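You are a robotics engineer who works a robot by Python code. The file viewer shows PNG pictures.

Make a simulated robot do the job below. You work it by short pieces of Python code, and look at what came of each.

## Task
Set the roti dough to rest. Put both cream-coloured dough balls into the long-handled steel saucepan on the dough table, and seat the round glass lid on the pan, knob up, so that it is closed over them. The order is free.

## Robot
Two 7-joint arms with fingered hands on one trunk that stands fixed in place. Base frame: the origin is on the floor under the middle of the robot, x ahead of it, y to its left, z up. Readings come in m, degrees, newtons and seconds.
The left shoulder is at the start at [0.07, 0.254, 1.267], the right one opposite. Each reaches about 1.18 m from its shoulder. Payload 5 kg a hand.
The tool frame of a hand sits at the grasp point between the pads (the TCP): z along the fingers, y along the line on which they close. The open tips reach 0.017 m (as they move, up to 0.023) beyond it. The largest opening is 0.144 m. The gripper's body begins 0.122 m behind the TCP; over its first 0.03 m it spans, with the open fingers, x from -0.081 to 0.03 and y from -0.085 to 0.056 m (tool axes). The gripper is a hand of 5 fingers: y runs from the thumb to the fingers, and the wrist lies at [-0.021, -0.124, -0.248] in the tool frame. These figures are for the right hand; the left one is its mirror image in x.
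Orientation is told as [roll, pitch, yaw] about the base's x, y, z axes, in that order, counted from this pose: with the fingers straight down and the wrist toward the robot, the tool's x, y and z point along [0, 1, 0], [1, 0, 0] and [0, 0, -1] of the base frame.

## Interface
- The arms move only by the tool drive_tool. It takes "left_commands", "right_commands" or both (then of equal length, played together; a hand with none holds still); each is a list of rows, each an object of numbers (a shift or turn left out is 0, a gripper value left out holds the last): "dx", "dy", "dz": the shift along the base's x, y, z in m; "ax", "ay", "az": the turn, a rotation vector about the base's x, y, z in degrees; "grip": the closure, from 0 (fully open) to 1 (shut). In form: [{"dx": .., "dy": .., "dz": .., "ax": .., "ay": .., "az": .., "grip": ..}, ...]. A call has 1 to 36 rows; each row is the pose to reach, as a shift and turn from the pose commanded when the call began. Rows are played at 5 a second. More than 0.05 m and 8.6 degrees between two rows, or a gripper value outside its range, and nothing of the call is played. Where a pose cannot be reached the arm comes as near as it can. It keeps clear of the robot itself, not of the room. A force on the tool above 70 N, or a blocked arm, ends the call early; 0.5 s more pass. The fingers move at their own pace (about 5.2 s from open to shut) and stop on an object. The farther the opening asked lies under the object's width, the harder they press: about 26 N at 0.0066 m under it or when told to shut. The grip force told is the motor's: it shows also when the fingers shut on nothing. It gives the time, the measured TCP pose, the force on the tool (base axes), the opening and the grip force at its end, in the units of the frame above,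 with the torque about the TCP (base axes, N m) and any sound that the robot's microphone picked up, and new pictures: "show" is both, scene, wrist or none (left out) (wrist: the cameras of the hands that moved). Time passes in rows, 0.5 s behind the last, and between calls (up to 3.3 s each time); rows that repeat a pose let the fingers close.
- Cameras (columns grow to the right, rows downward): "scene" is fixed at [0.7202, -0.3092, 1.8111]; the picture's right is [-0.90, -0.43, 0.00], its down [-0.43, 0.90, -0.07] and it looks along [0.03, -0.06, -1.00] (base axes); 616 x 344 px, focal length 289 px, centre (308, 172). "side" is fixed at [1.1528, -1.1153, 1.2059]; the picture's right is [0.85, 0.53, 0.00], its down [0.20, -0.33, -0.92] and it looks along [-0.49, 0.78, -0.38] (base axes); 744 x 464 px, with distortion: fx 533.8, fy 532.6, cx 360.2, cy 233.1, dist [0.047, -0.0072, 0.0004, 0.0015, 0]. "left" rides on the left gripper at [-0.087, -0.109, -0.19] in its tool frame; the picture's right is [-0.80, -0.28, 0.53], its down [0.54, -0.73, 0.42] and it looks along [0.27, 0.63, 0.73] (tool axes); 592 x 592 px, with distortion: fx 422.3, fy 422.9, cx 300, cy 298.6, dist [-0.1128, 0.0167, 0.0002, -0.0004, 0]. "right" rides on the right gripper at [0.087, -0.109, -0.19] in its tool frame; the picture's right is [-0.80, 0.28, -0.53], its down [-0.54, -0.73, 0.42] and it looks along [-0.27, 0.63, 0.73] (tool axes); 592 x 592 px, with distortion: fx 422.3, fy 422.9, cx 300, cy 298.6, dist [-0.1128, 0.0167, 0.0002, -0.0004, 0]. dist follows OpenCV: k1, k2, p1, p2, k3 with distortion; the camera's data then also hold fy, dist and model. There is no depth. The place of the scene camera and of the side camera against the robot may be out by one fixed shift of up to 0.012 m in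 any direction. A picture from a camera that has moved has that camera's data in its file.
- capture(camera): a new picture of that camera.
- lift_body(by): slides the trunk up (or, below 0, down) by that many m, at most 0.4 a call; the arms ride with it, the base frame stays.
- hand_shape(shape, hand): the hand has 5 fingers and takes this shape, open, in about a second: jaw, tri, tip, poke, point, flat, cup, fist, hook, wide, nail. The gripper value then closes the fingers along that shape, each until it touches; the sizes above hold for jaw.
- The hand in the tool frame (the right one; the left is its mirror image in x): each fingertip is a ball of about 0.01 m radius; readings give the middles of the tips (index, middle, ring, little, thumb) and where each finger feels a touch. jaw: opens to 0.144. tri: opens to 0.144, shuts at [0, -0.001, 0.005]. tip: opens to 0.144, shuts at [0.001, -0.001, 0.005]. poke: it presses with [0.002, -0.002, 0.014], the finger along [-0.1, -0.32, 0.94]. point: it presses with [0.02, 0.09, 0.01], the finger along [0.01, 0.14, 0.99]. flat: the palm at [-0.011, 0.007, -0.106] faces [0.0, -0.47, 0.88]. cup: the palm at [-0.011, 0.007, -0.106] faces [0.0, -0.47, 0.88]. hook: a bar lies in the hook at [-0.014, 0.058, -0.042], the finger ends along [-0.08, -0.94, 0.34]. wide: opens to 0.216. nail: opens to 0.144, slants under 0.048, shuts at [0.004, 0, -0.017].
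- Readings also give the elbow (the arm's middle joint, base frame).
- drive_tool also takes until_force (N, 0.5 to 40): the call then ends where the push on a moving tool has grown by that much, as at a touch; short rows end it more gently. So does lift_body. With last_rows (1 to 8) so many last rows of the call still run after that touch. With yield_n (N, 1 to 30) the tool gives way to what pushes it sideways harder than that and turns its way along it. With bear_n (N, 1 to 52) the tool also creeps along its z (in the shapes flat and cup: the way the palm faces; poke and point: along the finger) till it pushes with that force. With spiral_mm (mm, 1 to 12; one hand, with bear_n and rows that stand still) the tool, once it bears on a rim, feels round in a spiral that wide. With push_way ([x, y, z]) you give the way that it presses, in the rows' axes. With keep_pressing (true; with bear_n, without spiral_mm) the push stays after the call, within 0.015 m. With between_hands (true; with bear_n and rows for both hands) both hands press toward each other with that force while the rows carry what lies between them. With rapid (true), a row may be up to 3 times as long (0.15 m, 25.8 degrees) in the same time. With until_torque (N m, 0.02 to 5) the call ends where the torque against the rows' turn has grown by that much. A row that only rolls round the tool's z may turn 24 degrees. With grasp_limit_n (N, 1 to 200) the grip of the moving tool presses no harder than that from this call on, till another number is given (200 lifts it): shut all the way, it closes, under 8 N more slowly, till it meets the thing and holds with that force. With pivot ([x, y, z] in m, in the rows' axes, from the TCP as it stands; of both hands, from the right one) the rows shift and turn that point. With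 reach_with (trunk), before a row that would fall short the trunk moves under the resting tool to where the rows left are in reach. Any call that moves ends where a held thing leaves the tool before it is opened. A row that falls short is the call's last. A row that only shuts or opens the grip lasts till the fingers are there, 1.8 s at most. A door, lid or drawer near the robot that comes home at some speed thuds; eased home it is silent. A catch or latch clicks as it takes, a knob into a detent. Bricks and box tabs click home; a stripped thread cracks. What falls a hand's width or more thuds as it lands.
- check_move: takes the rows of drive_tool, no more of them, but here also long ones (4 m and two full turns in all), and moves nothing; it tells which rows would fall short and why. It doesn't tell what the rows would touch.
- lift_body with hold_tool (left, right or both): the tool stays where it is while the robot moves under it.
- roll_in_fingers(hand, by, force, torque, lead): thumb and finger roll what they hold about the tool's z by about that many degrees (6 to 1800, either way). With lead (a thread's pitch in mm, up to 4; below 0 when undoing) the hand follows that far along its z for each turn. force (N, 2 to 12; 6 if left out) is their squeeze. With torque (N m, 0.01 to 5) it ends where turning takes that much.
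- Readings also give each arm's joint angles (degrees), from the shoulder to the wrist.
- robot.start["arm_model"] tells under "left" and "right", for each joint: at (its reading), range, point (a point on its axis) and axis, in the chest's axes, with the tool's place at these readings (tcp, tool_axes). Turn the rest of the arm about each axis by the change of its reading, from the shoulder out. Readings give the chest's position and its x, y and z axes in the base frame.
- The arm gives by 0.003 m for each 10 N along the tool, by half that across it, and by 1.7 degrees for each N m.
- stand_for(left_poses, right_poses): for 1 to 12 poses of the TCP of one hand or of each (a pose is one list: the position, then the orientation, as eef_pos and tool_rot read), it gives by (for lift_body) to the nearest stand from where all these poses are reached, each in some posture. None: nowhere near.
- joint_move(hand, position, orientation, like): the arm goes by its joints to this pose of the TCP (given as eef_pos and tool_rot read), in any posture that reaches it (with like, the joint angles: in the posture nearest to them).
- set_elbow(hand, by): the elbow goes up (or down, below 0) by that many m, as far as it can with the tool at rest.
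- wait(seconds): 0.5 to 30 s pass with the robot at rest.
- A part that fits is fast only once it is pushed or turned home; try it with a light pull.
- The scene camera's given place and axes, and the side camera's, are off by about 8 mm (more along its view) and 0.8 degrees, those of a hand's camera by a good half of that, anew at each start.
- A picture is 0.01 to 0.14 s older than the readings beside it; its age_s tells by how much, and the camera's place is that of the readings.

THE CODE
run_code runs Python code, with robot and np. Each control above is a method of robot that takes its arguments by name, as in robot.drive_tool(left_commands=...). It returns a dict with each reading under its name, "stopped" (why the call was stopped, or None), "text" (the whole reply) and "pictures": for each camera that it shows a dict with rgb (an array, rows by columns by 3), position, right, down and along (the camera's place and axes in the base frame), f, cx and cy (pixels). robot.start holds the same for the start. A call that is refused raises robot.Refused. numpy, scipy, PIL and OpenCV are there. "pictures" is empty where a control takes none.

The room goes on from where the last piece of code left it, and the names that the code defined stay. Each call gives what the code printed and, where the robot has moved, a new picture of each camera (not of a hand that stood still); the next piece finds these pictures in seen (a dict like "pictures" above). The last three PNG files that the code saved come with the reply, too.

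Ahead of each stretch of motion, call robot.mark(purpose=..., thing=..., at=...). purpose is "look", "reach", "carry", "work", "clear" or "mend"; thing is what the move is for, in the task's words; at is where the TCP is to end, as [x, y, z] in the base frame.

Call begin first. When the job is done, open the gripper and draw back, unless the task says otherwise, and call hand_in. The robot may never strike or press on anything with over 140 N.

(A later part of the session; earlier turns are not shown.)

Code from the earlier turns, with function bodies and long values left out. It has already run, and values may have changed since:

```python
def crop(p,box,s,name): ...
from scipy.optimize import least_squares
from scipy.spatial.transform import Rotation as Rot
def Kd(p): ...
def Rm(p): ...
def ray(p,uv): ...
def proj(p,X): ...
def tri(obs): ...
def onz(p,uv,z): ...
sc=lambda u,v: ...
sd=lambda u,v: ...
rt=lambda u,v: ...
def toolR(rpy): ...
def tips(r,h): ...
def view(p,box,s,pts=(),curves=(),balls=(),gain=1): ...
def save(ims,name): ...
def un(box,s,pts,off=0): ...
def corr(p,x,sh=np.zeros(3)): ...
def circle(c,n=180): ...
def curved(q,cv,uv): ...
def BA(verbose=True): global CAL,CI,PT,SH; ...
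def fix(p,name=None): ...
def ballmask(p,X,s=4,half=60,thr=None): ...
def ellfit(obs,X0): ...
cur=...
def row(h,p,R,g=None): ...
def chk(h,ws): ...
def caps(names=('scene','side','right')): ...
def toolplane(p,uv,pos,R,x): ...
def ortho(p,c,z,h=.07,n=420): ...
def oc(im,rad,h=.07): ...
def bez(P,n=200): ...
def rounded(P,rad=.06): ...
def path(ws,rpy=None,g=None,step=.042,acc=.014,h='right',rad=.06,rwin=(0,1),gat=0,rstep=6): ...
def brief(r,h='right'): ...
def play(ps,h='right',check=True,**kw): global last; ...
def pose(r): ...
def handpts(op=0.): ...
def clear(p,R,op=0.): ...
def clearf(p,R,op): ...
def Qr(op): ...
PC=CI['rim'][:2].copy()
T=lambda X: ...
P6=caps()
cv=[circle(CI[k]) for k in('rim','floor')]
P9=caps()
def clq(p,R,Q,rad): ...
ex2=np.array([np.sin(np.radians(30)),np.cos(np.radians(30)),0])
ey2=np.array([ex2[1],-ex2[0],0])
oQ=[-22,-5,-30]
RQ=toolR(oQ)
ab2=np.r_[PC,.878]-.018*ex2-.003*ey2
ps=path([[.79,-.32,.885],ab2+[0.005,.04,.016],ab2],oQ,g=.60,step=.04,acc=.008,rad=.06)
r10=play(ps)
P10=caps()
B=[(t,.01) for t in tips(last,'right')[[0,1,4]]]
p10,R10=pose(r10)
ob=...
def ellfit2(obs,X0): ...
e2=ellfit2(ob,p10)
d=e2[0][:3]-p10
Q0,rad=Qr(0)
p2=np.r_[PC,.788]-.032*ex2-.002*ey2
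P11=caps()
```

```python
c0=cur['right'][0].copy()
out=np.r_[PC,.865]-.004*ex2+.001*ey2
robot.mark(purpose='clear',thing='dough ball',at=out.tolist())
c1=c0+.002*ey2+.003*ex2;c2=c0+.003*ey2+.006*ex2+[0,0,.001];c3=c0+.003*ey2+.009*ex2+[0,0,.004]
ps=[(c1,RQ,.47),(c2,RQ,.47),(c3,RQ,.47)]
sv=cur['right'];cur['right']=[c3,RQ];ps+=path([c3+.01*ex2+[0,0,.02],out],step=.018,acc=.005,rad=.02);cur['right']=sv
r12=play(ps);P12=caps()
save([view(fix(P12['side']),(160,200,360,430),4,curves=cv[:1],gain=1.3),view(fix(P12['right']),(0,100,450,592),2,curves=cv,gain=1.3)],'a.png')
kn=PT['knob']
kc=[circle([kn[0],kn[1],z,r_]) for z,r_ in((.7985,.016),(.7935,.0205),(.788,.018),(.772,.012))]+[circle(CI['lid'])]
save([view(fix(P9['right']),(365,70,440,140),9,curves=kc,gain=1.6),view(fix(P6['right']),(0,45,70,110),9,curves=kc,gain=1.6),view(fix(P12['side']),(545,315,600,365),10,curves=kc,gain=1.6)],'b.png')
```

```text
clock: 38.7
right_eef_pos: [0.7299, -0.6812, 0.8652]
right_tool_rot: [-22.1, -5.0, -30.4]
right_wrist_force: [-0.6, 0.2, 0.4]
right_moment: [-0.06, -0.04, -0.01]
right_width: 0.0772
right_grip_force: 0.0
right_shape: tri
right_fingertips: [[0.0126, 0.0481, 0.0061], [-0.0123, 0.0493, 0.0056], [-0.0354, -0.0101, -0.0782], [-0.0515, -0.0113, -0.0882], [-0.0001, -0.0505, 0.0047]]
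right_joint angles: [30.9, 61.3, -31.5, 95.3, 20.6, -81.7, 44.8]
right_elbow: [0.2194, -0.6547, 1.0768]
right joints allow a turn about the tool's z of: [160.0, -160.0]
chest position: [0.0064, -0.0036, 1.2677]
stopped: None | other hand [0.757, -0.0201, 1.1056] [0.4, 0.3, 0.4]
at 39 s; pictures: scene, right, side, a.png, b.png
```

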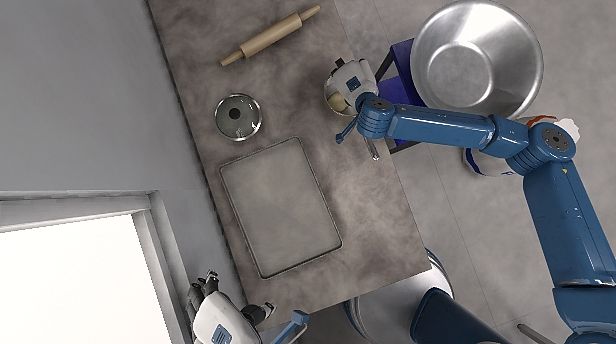

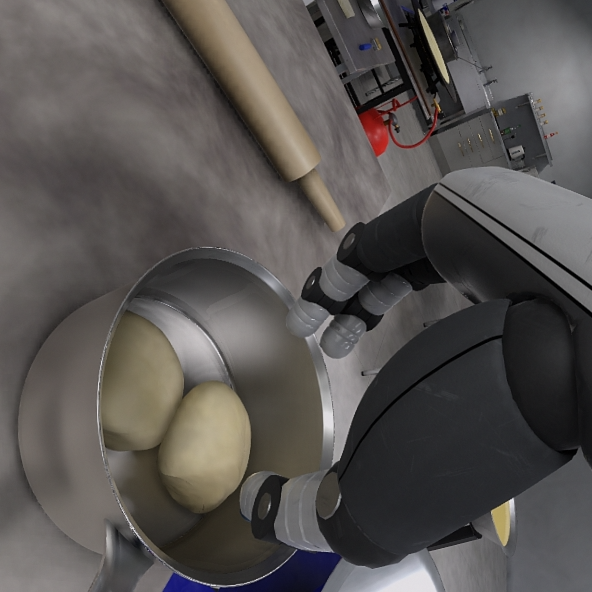

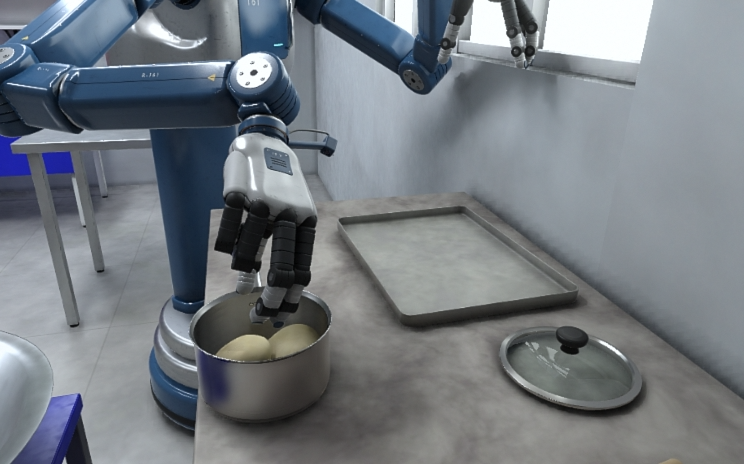

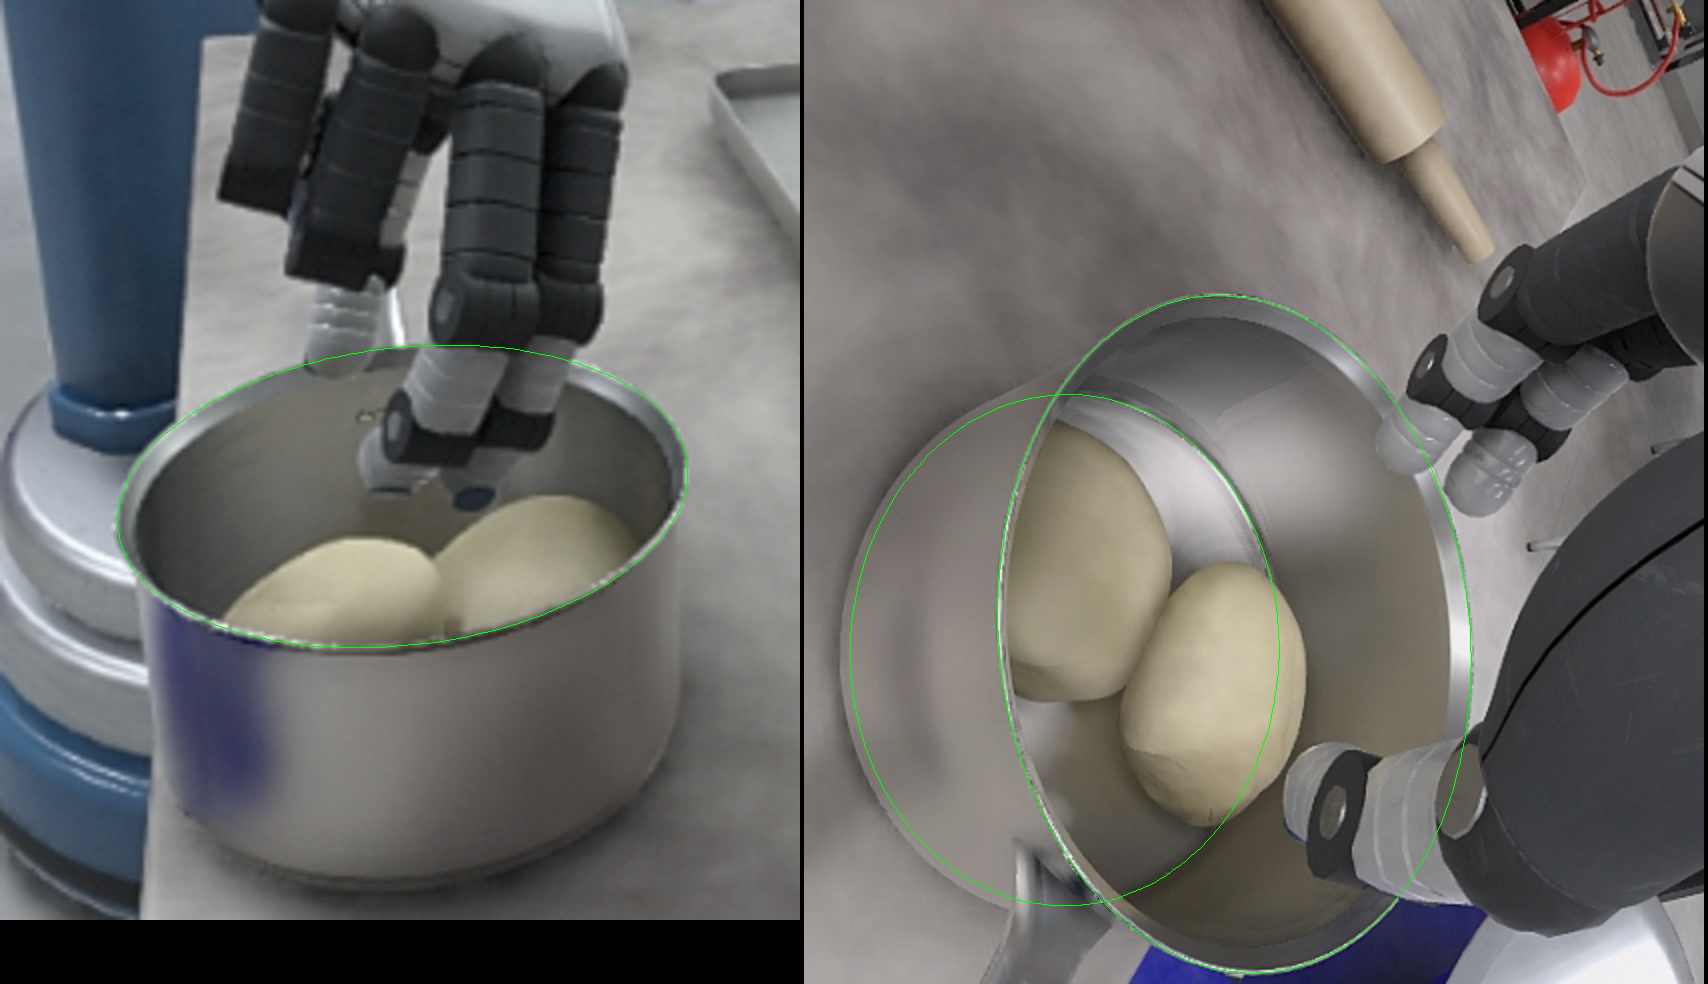

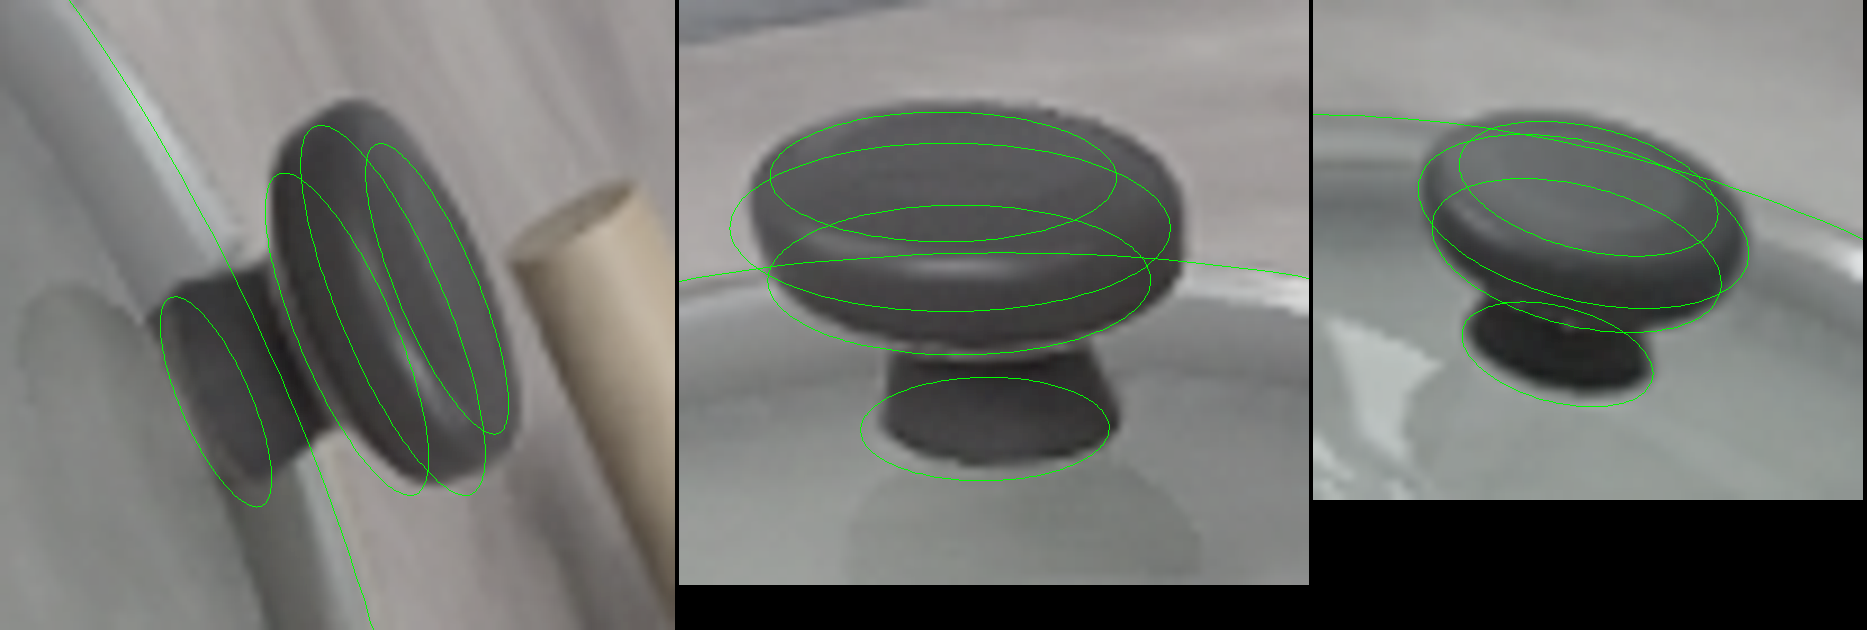

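```python
gK=np.array([1.0655,-.4405,.790])
for pi in(-2,-3,-4,-5,-6,-8):
    R=toolR([0,pi,-20])
    print(pi,[robot.check_move(right_commands=[row('right',[.9,-.55,.89],R),row('right',gK+[e-.02,0.004,.045],R),row('right',gK+[e,0,.018],R),row('right',gK+[e,0,0],R)])['text'].split('\n')[0][:110] for e in(0,.006)])
```

```text
-2 ['right hand would fall short: row 4 (row 4: the arm is stretched; short by 0.016 m and 0.0 degrees; the last po', 'right hand would fall short: row 3, 4 (row 3: the arm is stretched; short by 0.007 m and 0.0 degrees; the last']
-3 ['every row is in reach', 'right hand would fall short: row 3, 4 (row 3: the arm is stretched; short by 0.003 m and 0.0 degrees; the last']
-4 ['every row is in reach', 'right hand would fall short: row 4 (row 4: the arm is stretched; short by 0.009 m and 0.0 degrees; the last po']
-5 ['every row is in reach', 'every row is in reach']
-6 ['every row is in reach', 'every row is in reach']
-8 ['every row is in reach', 'every row is in reach']
at 39 s; pictures: scene, side
```

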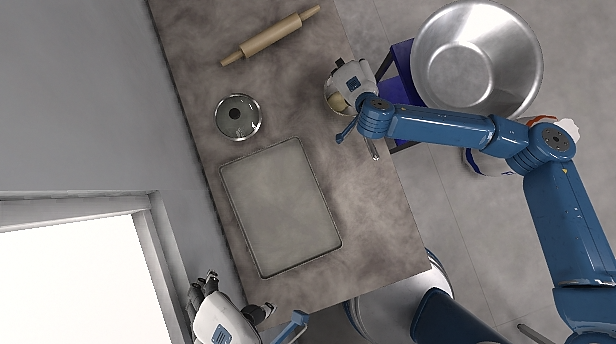

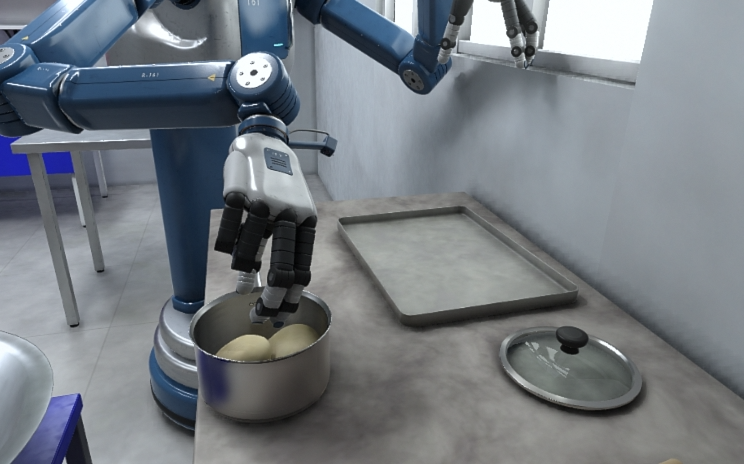

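```python
oK=[0,-6,-20];RK=toolR(oK)
preK=gK+[-.002,.001,.038]
robot.mark(purpose='reach',thing='glass lid',at=gK.tolist())
ps=path([[.745,-.67,.895],preK+[-.03,-.015,.04],preK],oK,g=.53,rwin=(.05,.85),rad=.05,acc=.012);print(len(ps))
r13=play(ps);P13=caps()
B=[(t,.01) for t in tips(last,'right')[[0,1,4]]]
kc=[circle([kn[0],kn[1],z,r_]) for z,r_ in((.799,.016),(.795,.0203),(.773,.0115))]+[circle(CI['lid'])]
save([view(fix(P13['side']),(490,250,670,420),5,balls=B,curves=kc,gain=1.3),view(fix(P13['right']),(100,250,400,560),3,balls=B,curves=kc,gain=1.3)],'a.png')
save([view(fix(P13['scene']),(315,55,385,125),12,curves=cv[:1],gain=1.3),view(fix(P13['side']),(180,275,340,430),6,curves=cv[:1],gain=1.3)],'b.png')
```

```text
14
clock: 41.8
right_eef_pos: [1.0641, -0.4385, 0.8267]
right_tool_rot: [-0.1, -5.5, -19.9]
right_wrist_force: [-0.5, 0.0, 0.1]
right_moment: [-0.05, -0.04, -0.05]
right_width: 0.0679
right_grip_force: 0.0
right_shape: tri
right_fingertips: [[0.0117, 0.0441, 0.0056], [-0.0133, 0.0442, 0.0048], [-0.0366, -0.0097, -0.079], [-0.0515, -0.0113, -0.0882], [-0.0002, -0.0446, 0.004]]
right_joint angles: [62.1, 20.8, -35.2, 36.8, 21.3, -52.3, 28.5]
right_elbow: [0.4783, -0.4022, 1.0868]
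right joints allow a turn about the tool's z of: [30.0, -30.0]
chest position: [0.0092, -0.001, 1.2681]
stopped: None | other hand [0.7573, -0.02, 1.1057] [0.5, 0.9, -1.0]
at 42 s; pictures: scene, right, side, a.png, b.png
```

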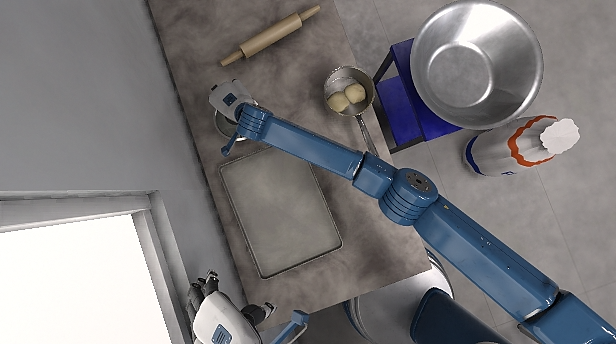

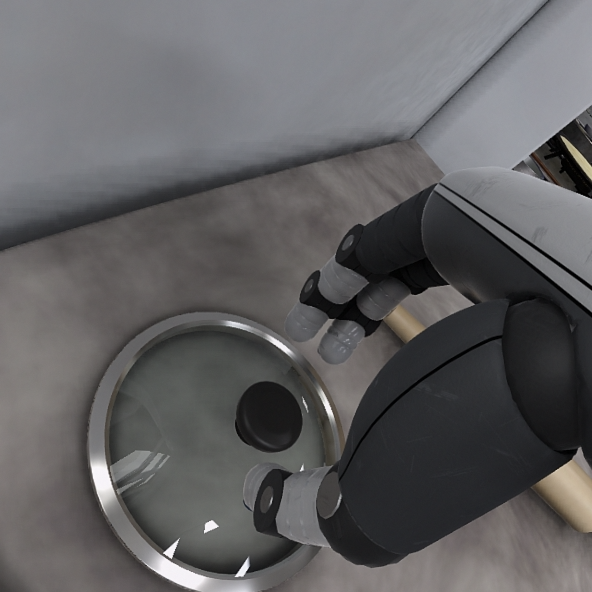

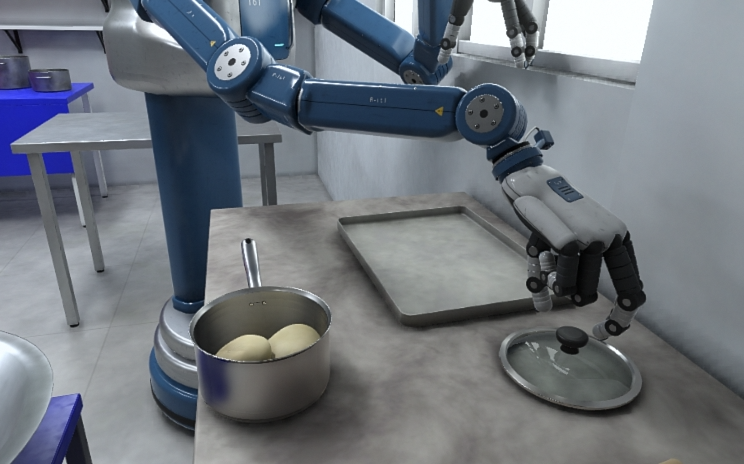

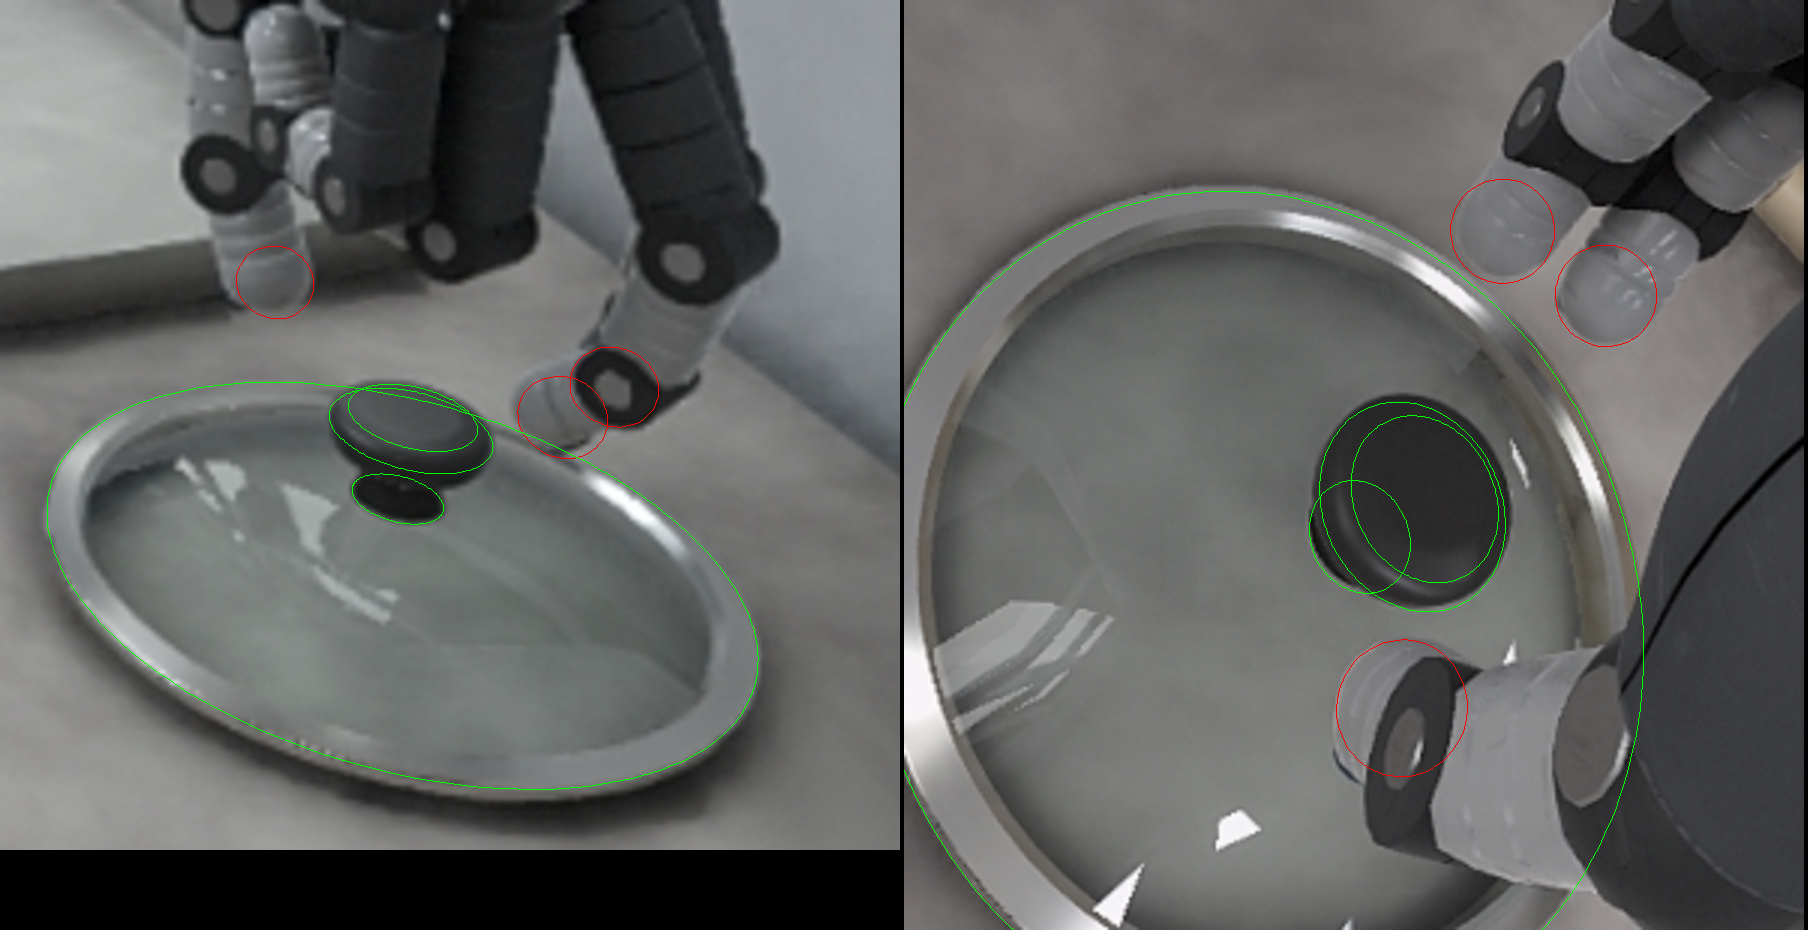

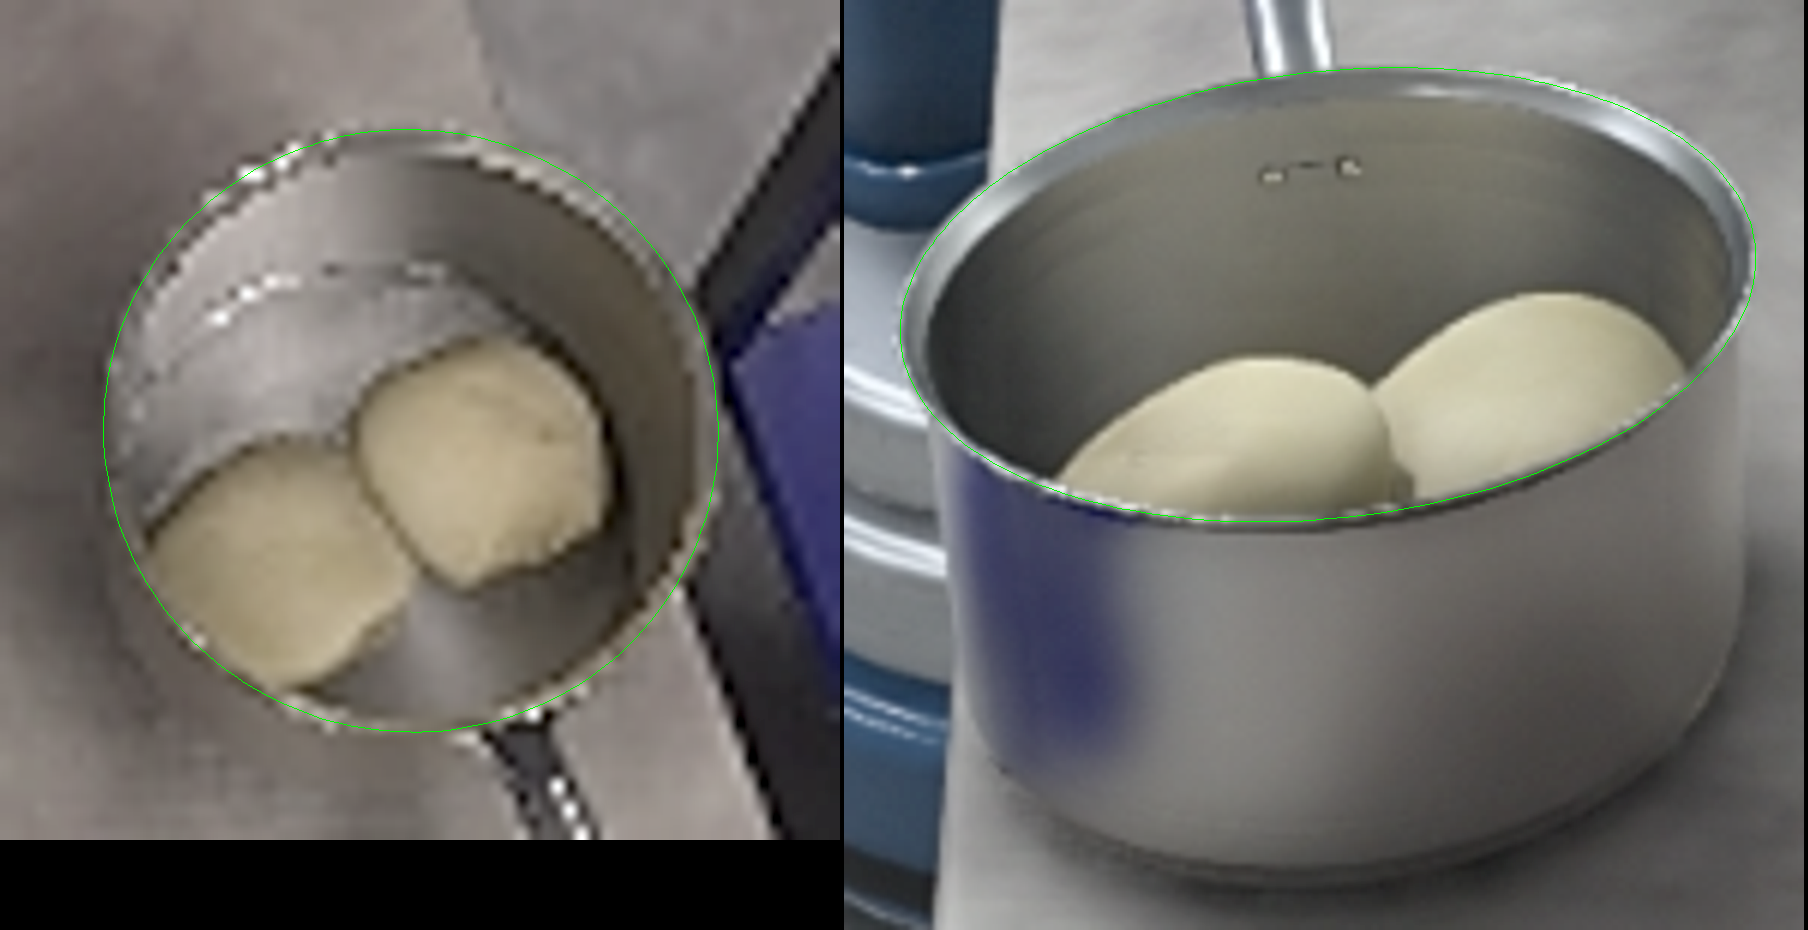

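```python
gK=np.array([1.0650,-.4405,.7915])
r=play(path([gK],step=.012,acc=.006))
if not r['stopped'] and np.linalg.norm(r['right_wrist_force'])<4:
    r14=play([(gK,RK,.85),(gK,RK,.85)],grasp_limit_n=14)
P14=caps()
B=[(t,.01) for t in tips(last,'right')[[0,1,4]]]
save([view(fix(P14['side']),(490,250,670,420),5,balls=B,curves=kc,gain=1.3),view(fix(P14['right']),(50,220,400,560),3,balls=B,curves=kc,gain=1.3)],'a.png')
```

```text
clock: 43.9
right_eef_pos: [1.0642, -0.4402, 0.792]
right_tool_rot: [0.0, -5.9, -20.0]
right_wrist_force: [0.1, -0.1, 0.5]
right_moment: [-0.02, -0.01, 0.0]
right_width: 0.0679
right_grip_force: 0.0
right_shape: tri
right_fingertips: [[0.0117, 0.0441, 0.0056], [-0.0133, 0.0442, 0.0048], [-0.0366, -0.0097, -0.079], [-0.0515, -0.0113, -0.0882], [-0.0002, -0.0446, 0.004]]
right_joint angles: [61.9, 19.1, -35.2, 31.6, 20.5, -47.4, 28.2]
right_elbow: [0.4822, -0.3886, 1.0811]
right joints allow a turn about the tool's z of: [20.0, -20.0]
chest position: [0.009, -0.0013, 1.2681]
stopped: None | other hand [0.7572, -0.0202, 1.1057] [-0.6, -0.1, -0.1]
clock: 46.3
right_eef_pos: [1.0649, -0.4395, 0.7913]
right_tool_rot: [0.0, -5.7, -20.0]
right_wrist_force: [-0.4, -0.2, 0.6]
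right_mean force: [0.14, 0.0, 0.25]
right_moment: [0.03, 0.02, 0.0]
right_width: 0.032
right_grip_force: 14.0
right_shape: tri
right_fingertips: [[0.0119, 0.0244, 0.0057], [-0.0123, 0.0257, 0.0047], [-0.0361, -0.0066, -0.0918], [-0.0526, -0.008, -0.0996], [0.0002, -0.0265, 0.0037]]
right_touch: [[0.0077, 0.0181, 0.0027], [-0.0105, 0.0175, 0.0029], -, -, [0.0001, -0.0192, 0.0015]]
right_joint angles: [62.0, 19.0, -35.2, 31.3, 20.6, -47.3, 28.1]
right_elbow: [0.4829, -0.3907, 1.0842]
right joints allow a turn about the tool's z of: [20.0, -20.0]
chest position: [0.0094, -0.0013, 1.2681]
stopped: None | other hand [0.7574, -0.0202, 1.1056] [-0.6, -0.1, 0.2]
at 46 s; pictures: scene, right, side, a.png
```

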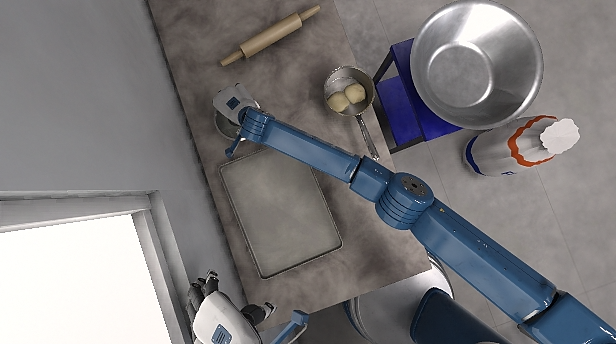

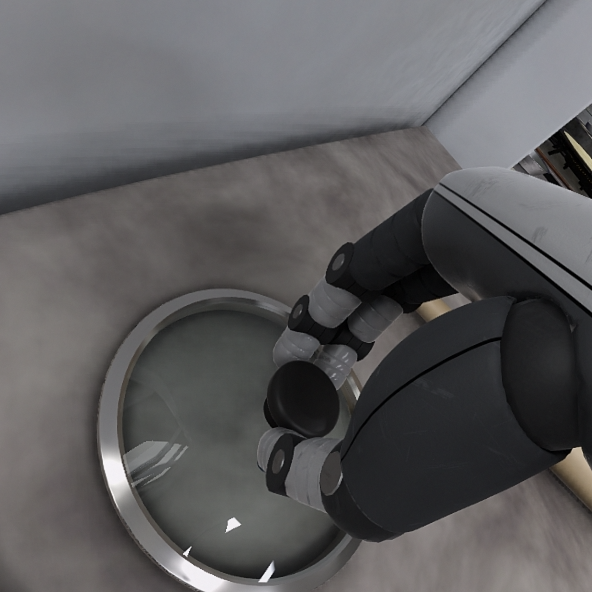

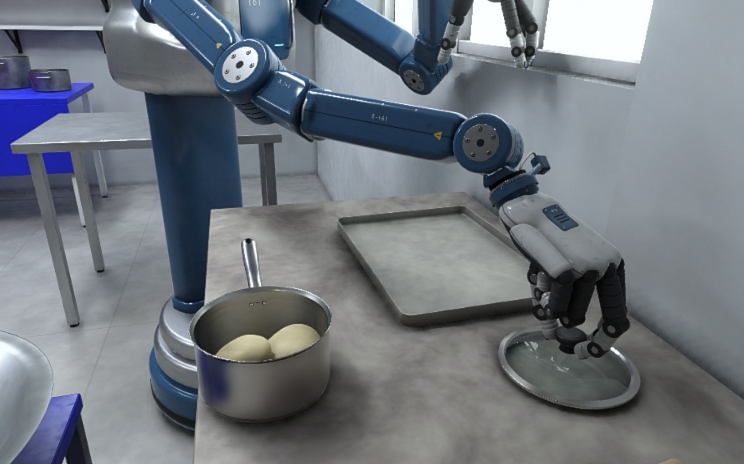

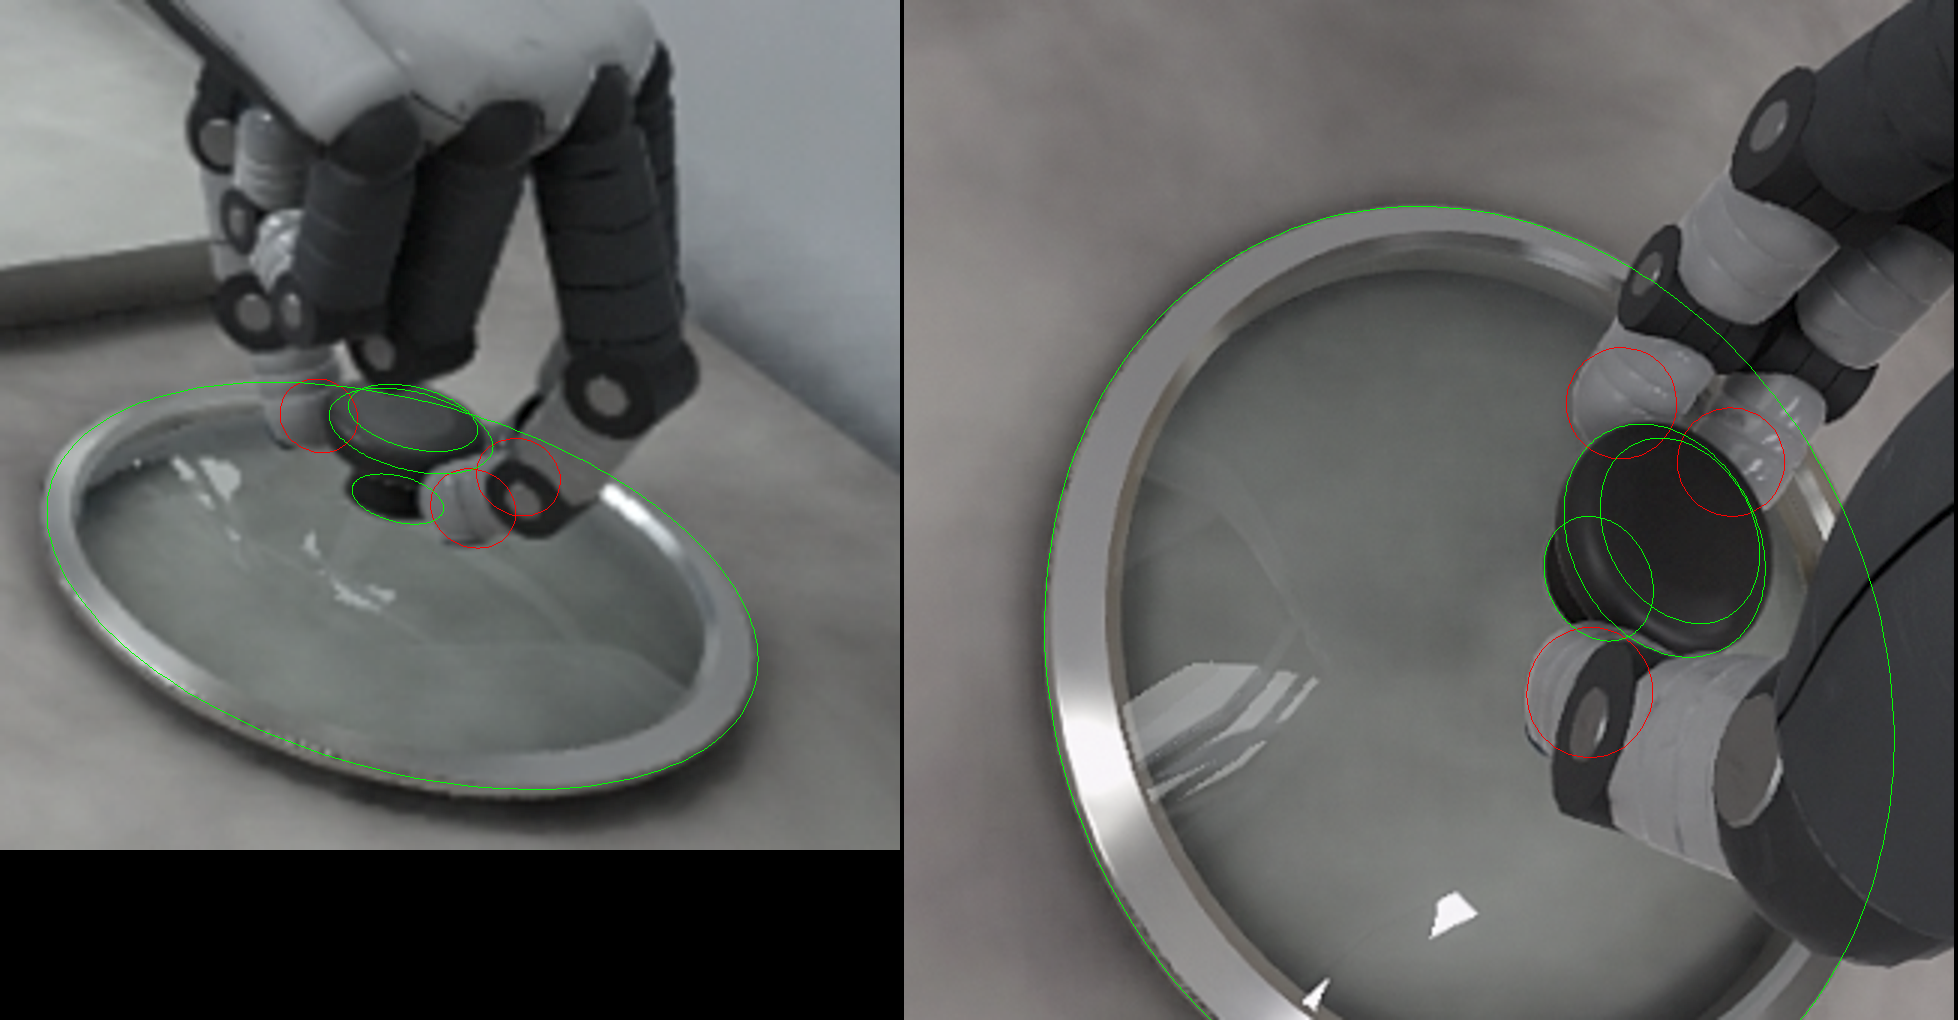

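```python
hov=np.r_[PC,.905]
robot.mark(purpose='carry',thing='glass lid',at=[float(PC[0]),float(PC[1]),.876])
ps=path([gK+[-.012,-.003,.135],hov+[.02,.014,.022],hov],step=.04,acc=.008,rad=.07);print(len(ps))
r15=play(ps);P15=caps()
p14,R14=pose(r14);p15,R15=pose(r15)
mv=lambda c:(c+[-.001,0,0]-p14)@R14@R15.T+p15
kc2=[mv(c) for c in kc]+cv[:1]
save([view(fix(P15['side']),(175,235,345,400),6,curves=kc2,gain=1.3),view(fix(P15['scene']),(315,55,385,125),12,curves=kc2,gain=1.3)],'a.png')
save([view(fix(P15['right']),(70,260,400,592),4,curves=kc2,gain=1.3)],'b.png')
```

```text
17
clock: 50.6
right_eef_pos: [0.7307, -0.6775, 0.9046]
right_tool_rot: [0.0, -5.8, -20.0]
right_wrist_force: [-0.1, 0.4, -2.8]
right_moment: [-0.01, -0.02, 0.0]
right_width: 0.0319
right_grip_force: 14.1
right_shape: tri
right_fingertips: [[0.0119, 0.0244, 0.0057], [-0.0123, 0.0257, 0.0047], [-0.0361, -0.0066, -0.0918], [-0.0526, -0.008, -0.0996], [0.0002, -0.0265, 0.0037]]
right_touch: [[0.0084, 0.0176, 0.0026], [-0.01, 0.0171, 0.0026], -, -, [-0.0014, -0.0192, 0.0026]]
right_joint angles: [15.2, 69.6, -12.3, 96.7, 46.9, -59.3, 36.1]
right_elbow: [0.1484, -0.6902, 1.1102]
right joints allow a turn about the tool's z of: [150.0, -180.0]
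chest position: [0.0076, -0.0036, 1.2671]
stopped: None | other hand [0.7573, -0.0204, 1.1056] [0.5, 0.7, 0.3]
at 51 s; pictures: scene, right, side, a.png, b.png
```

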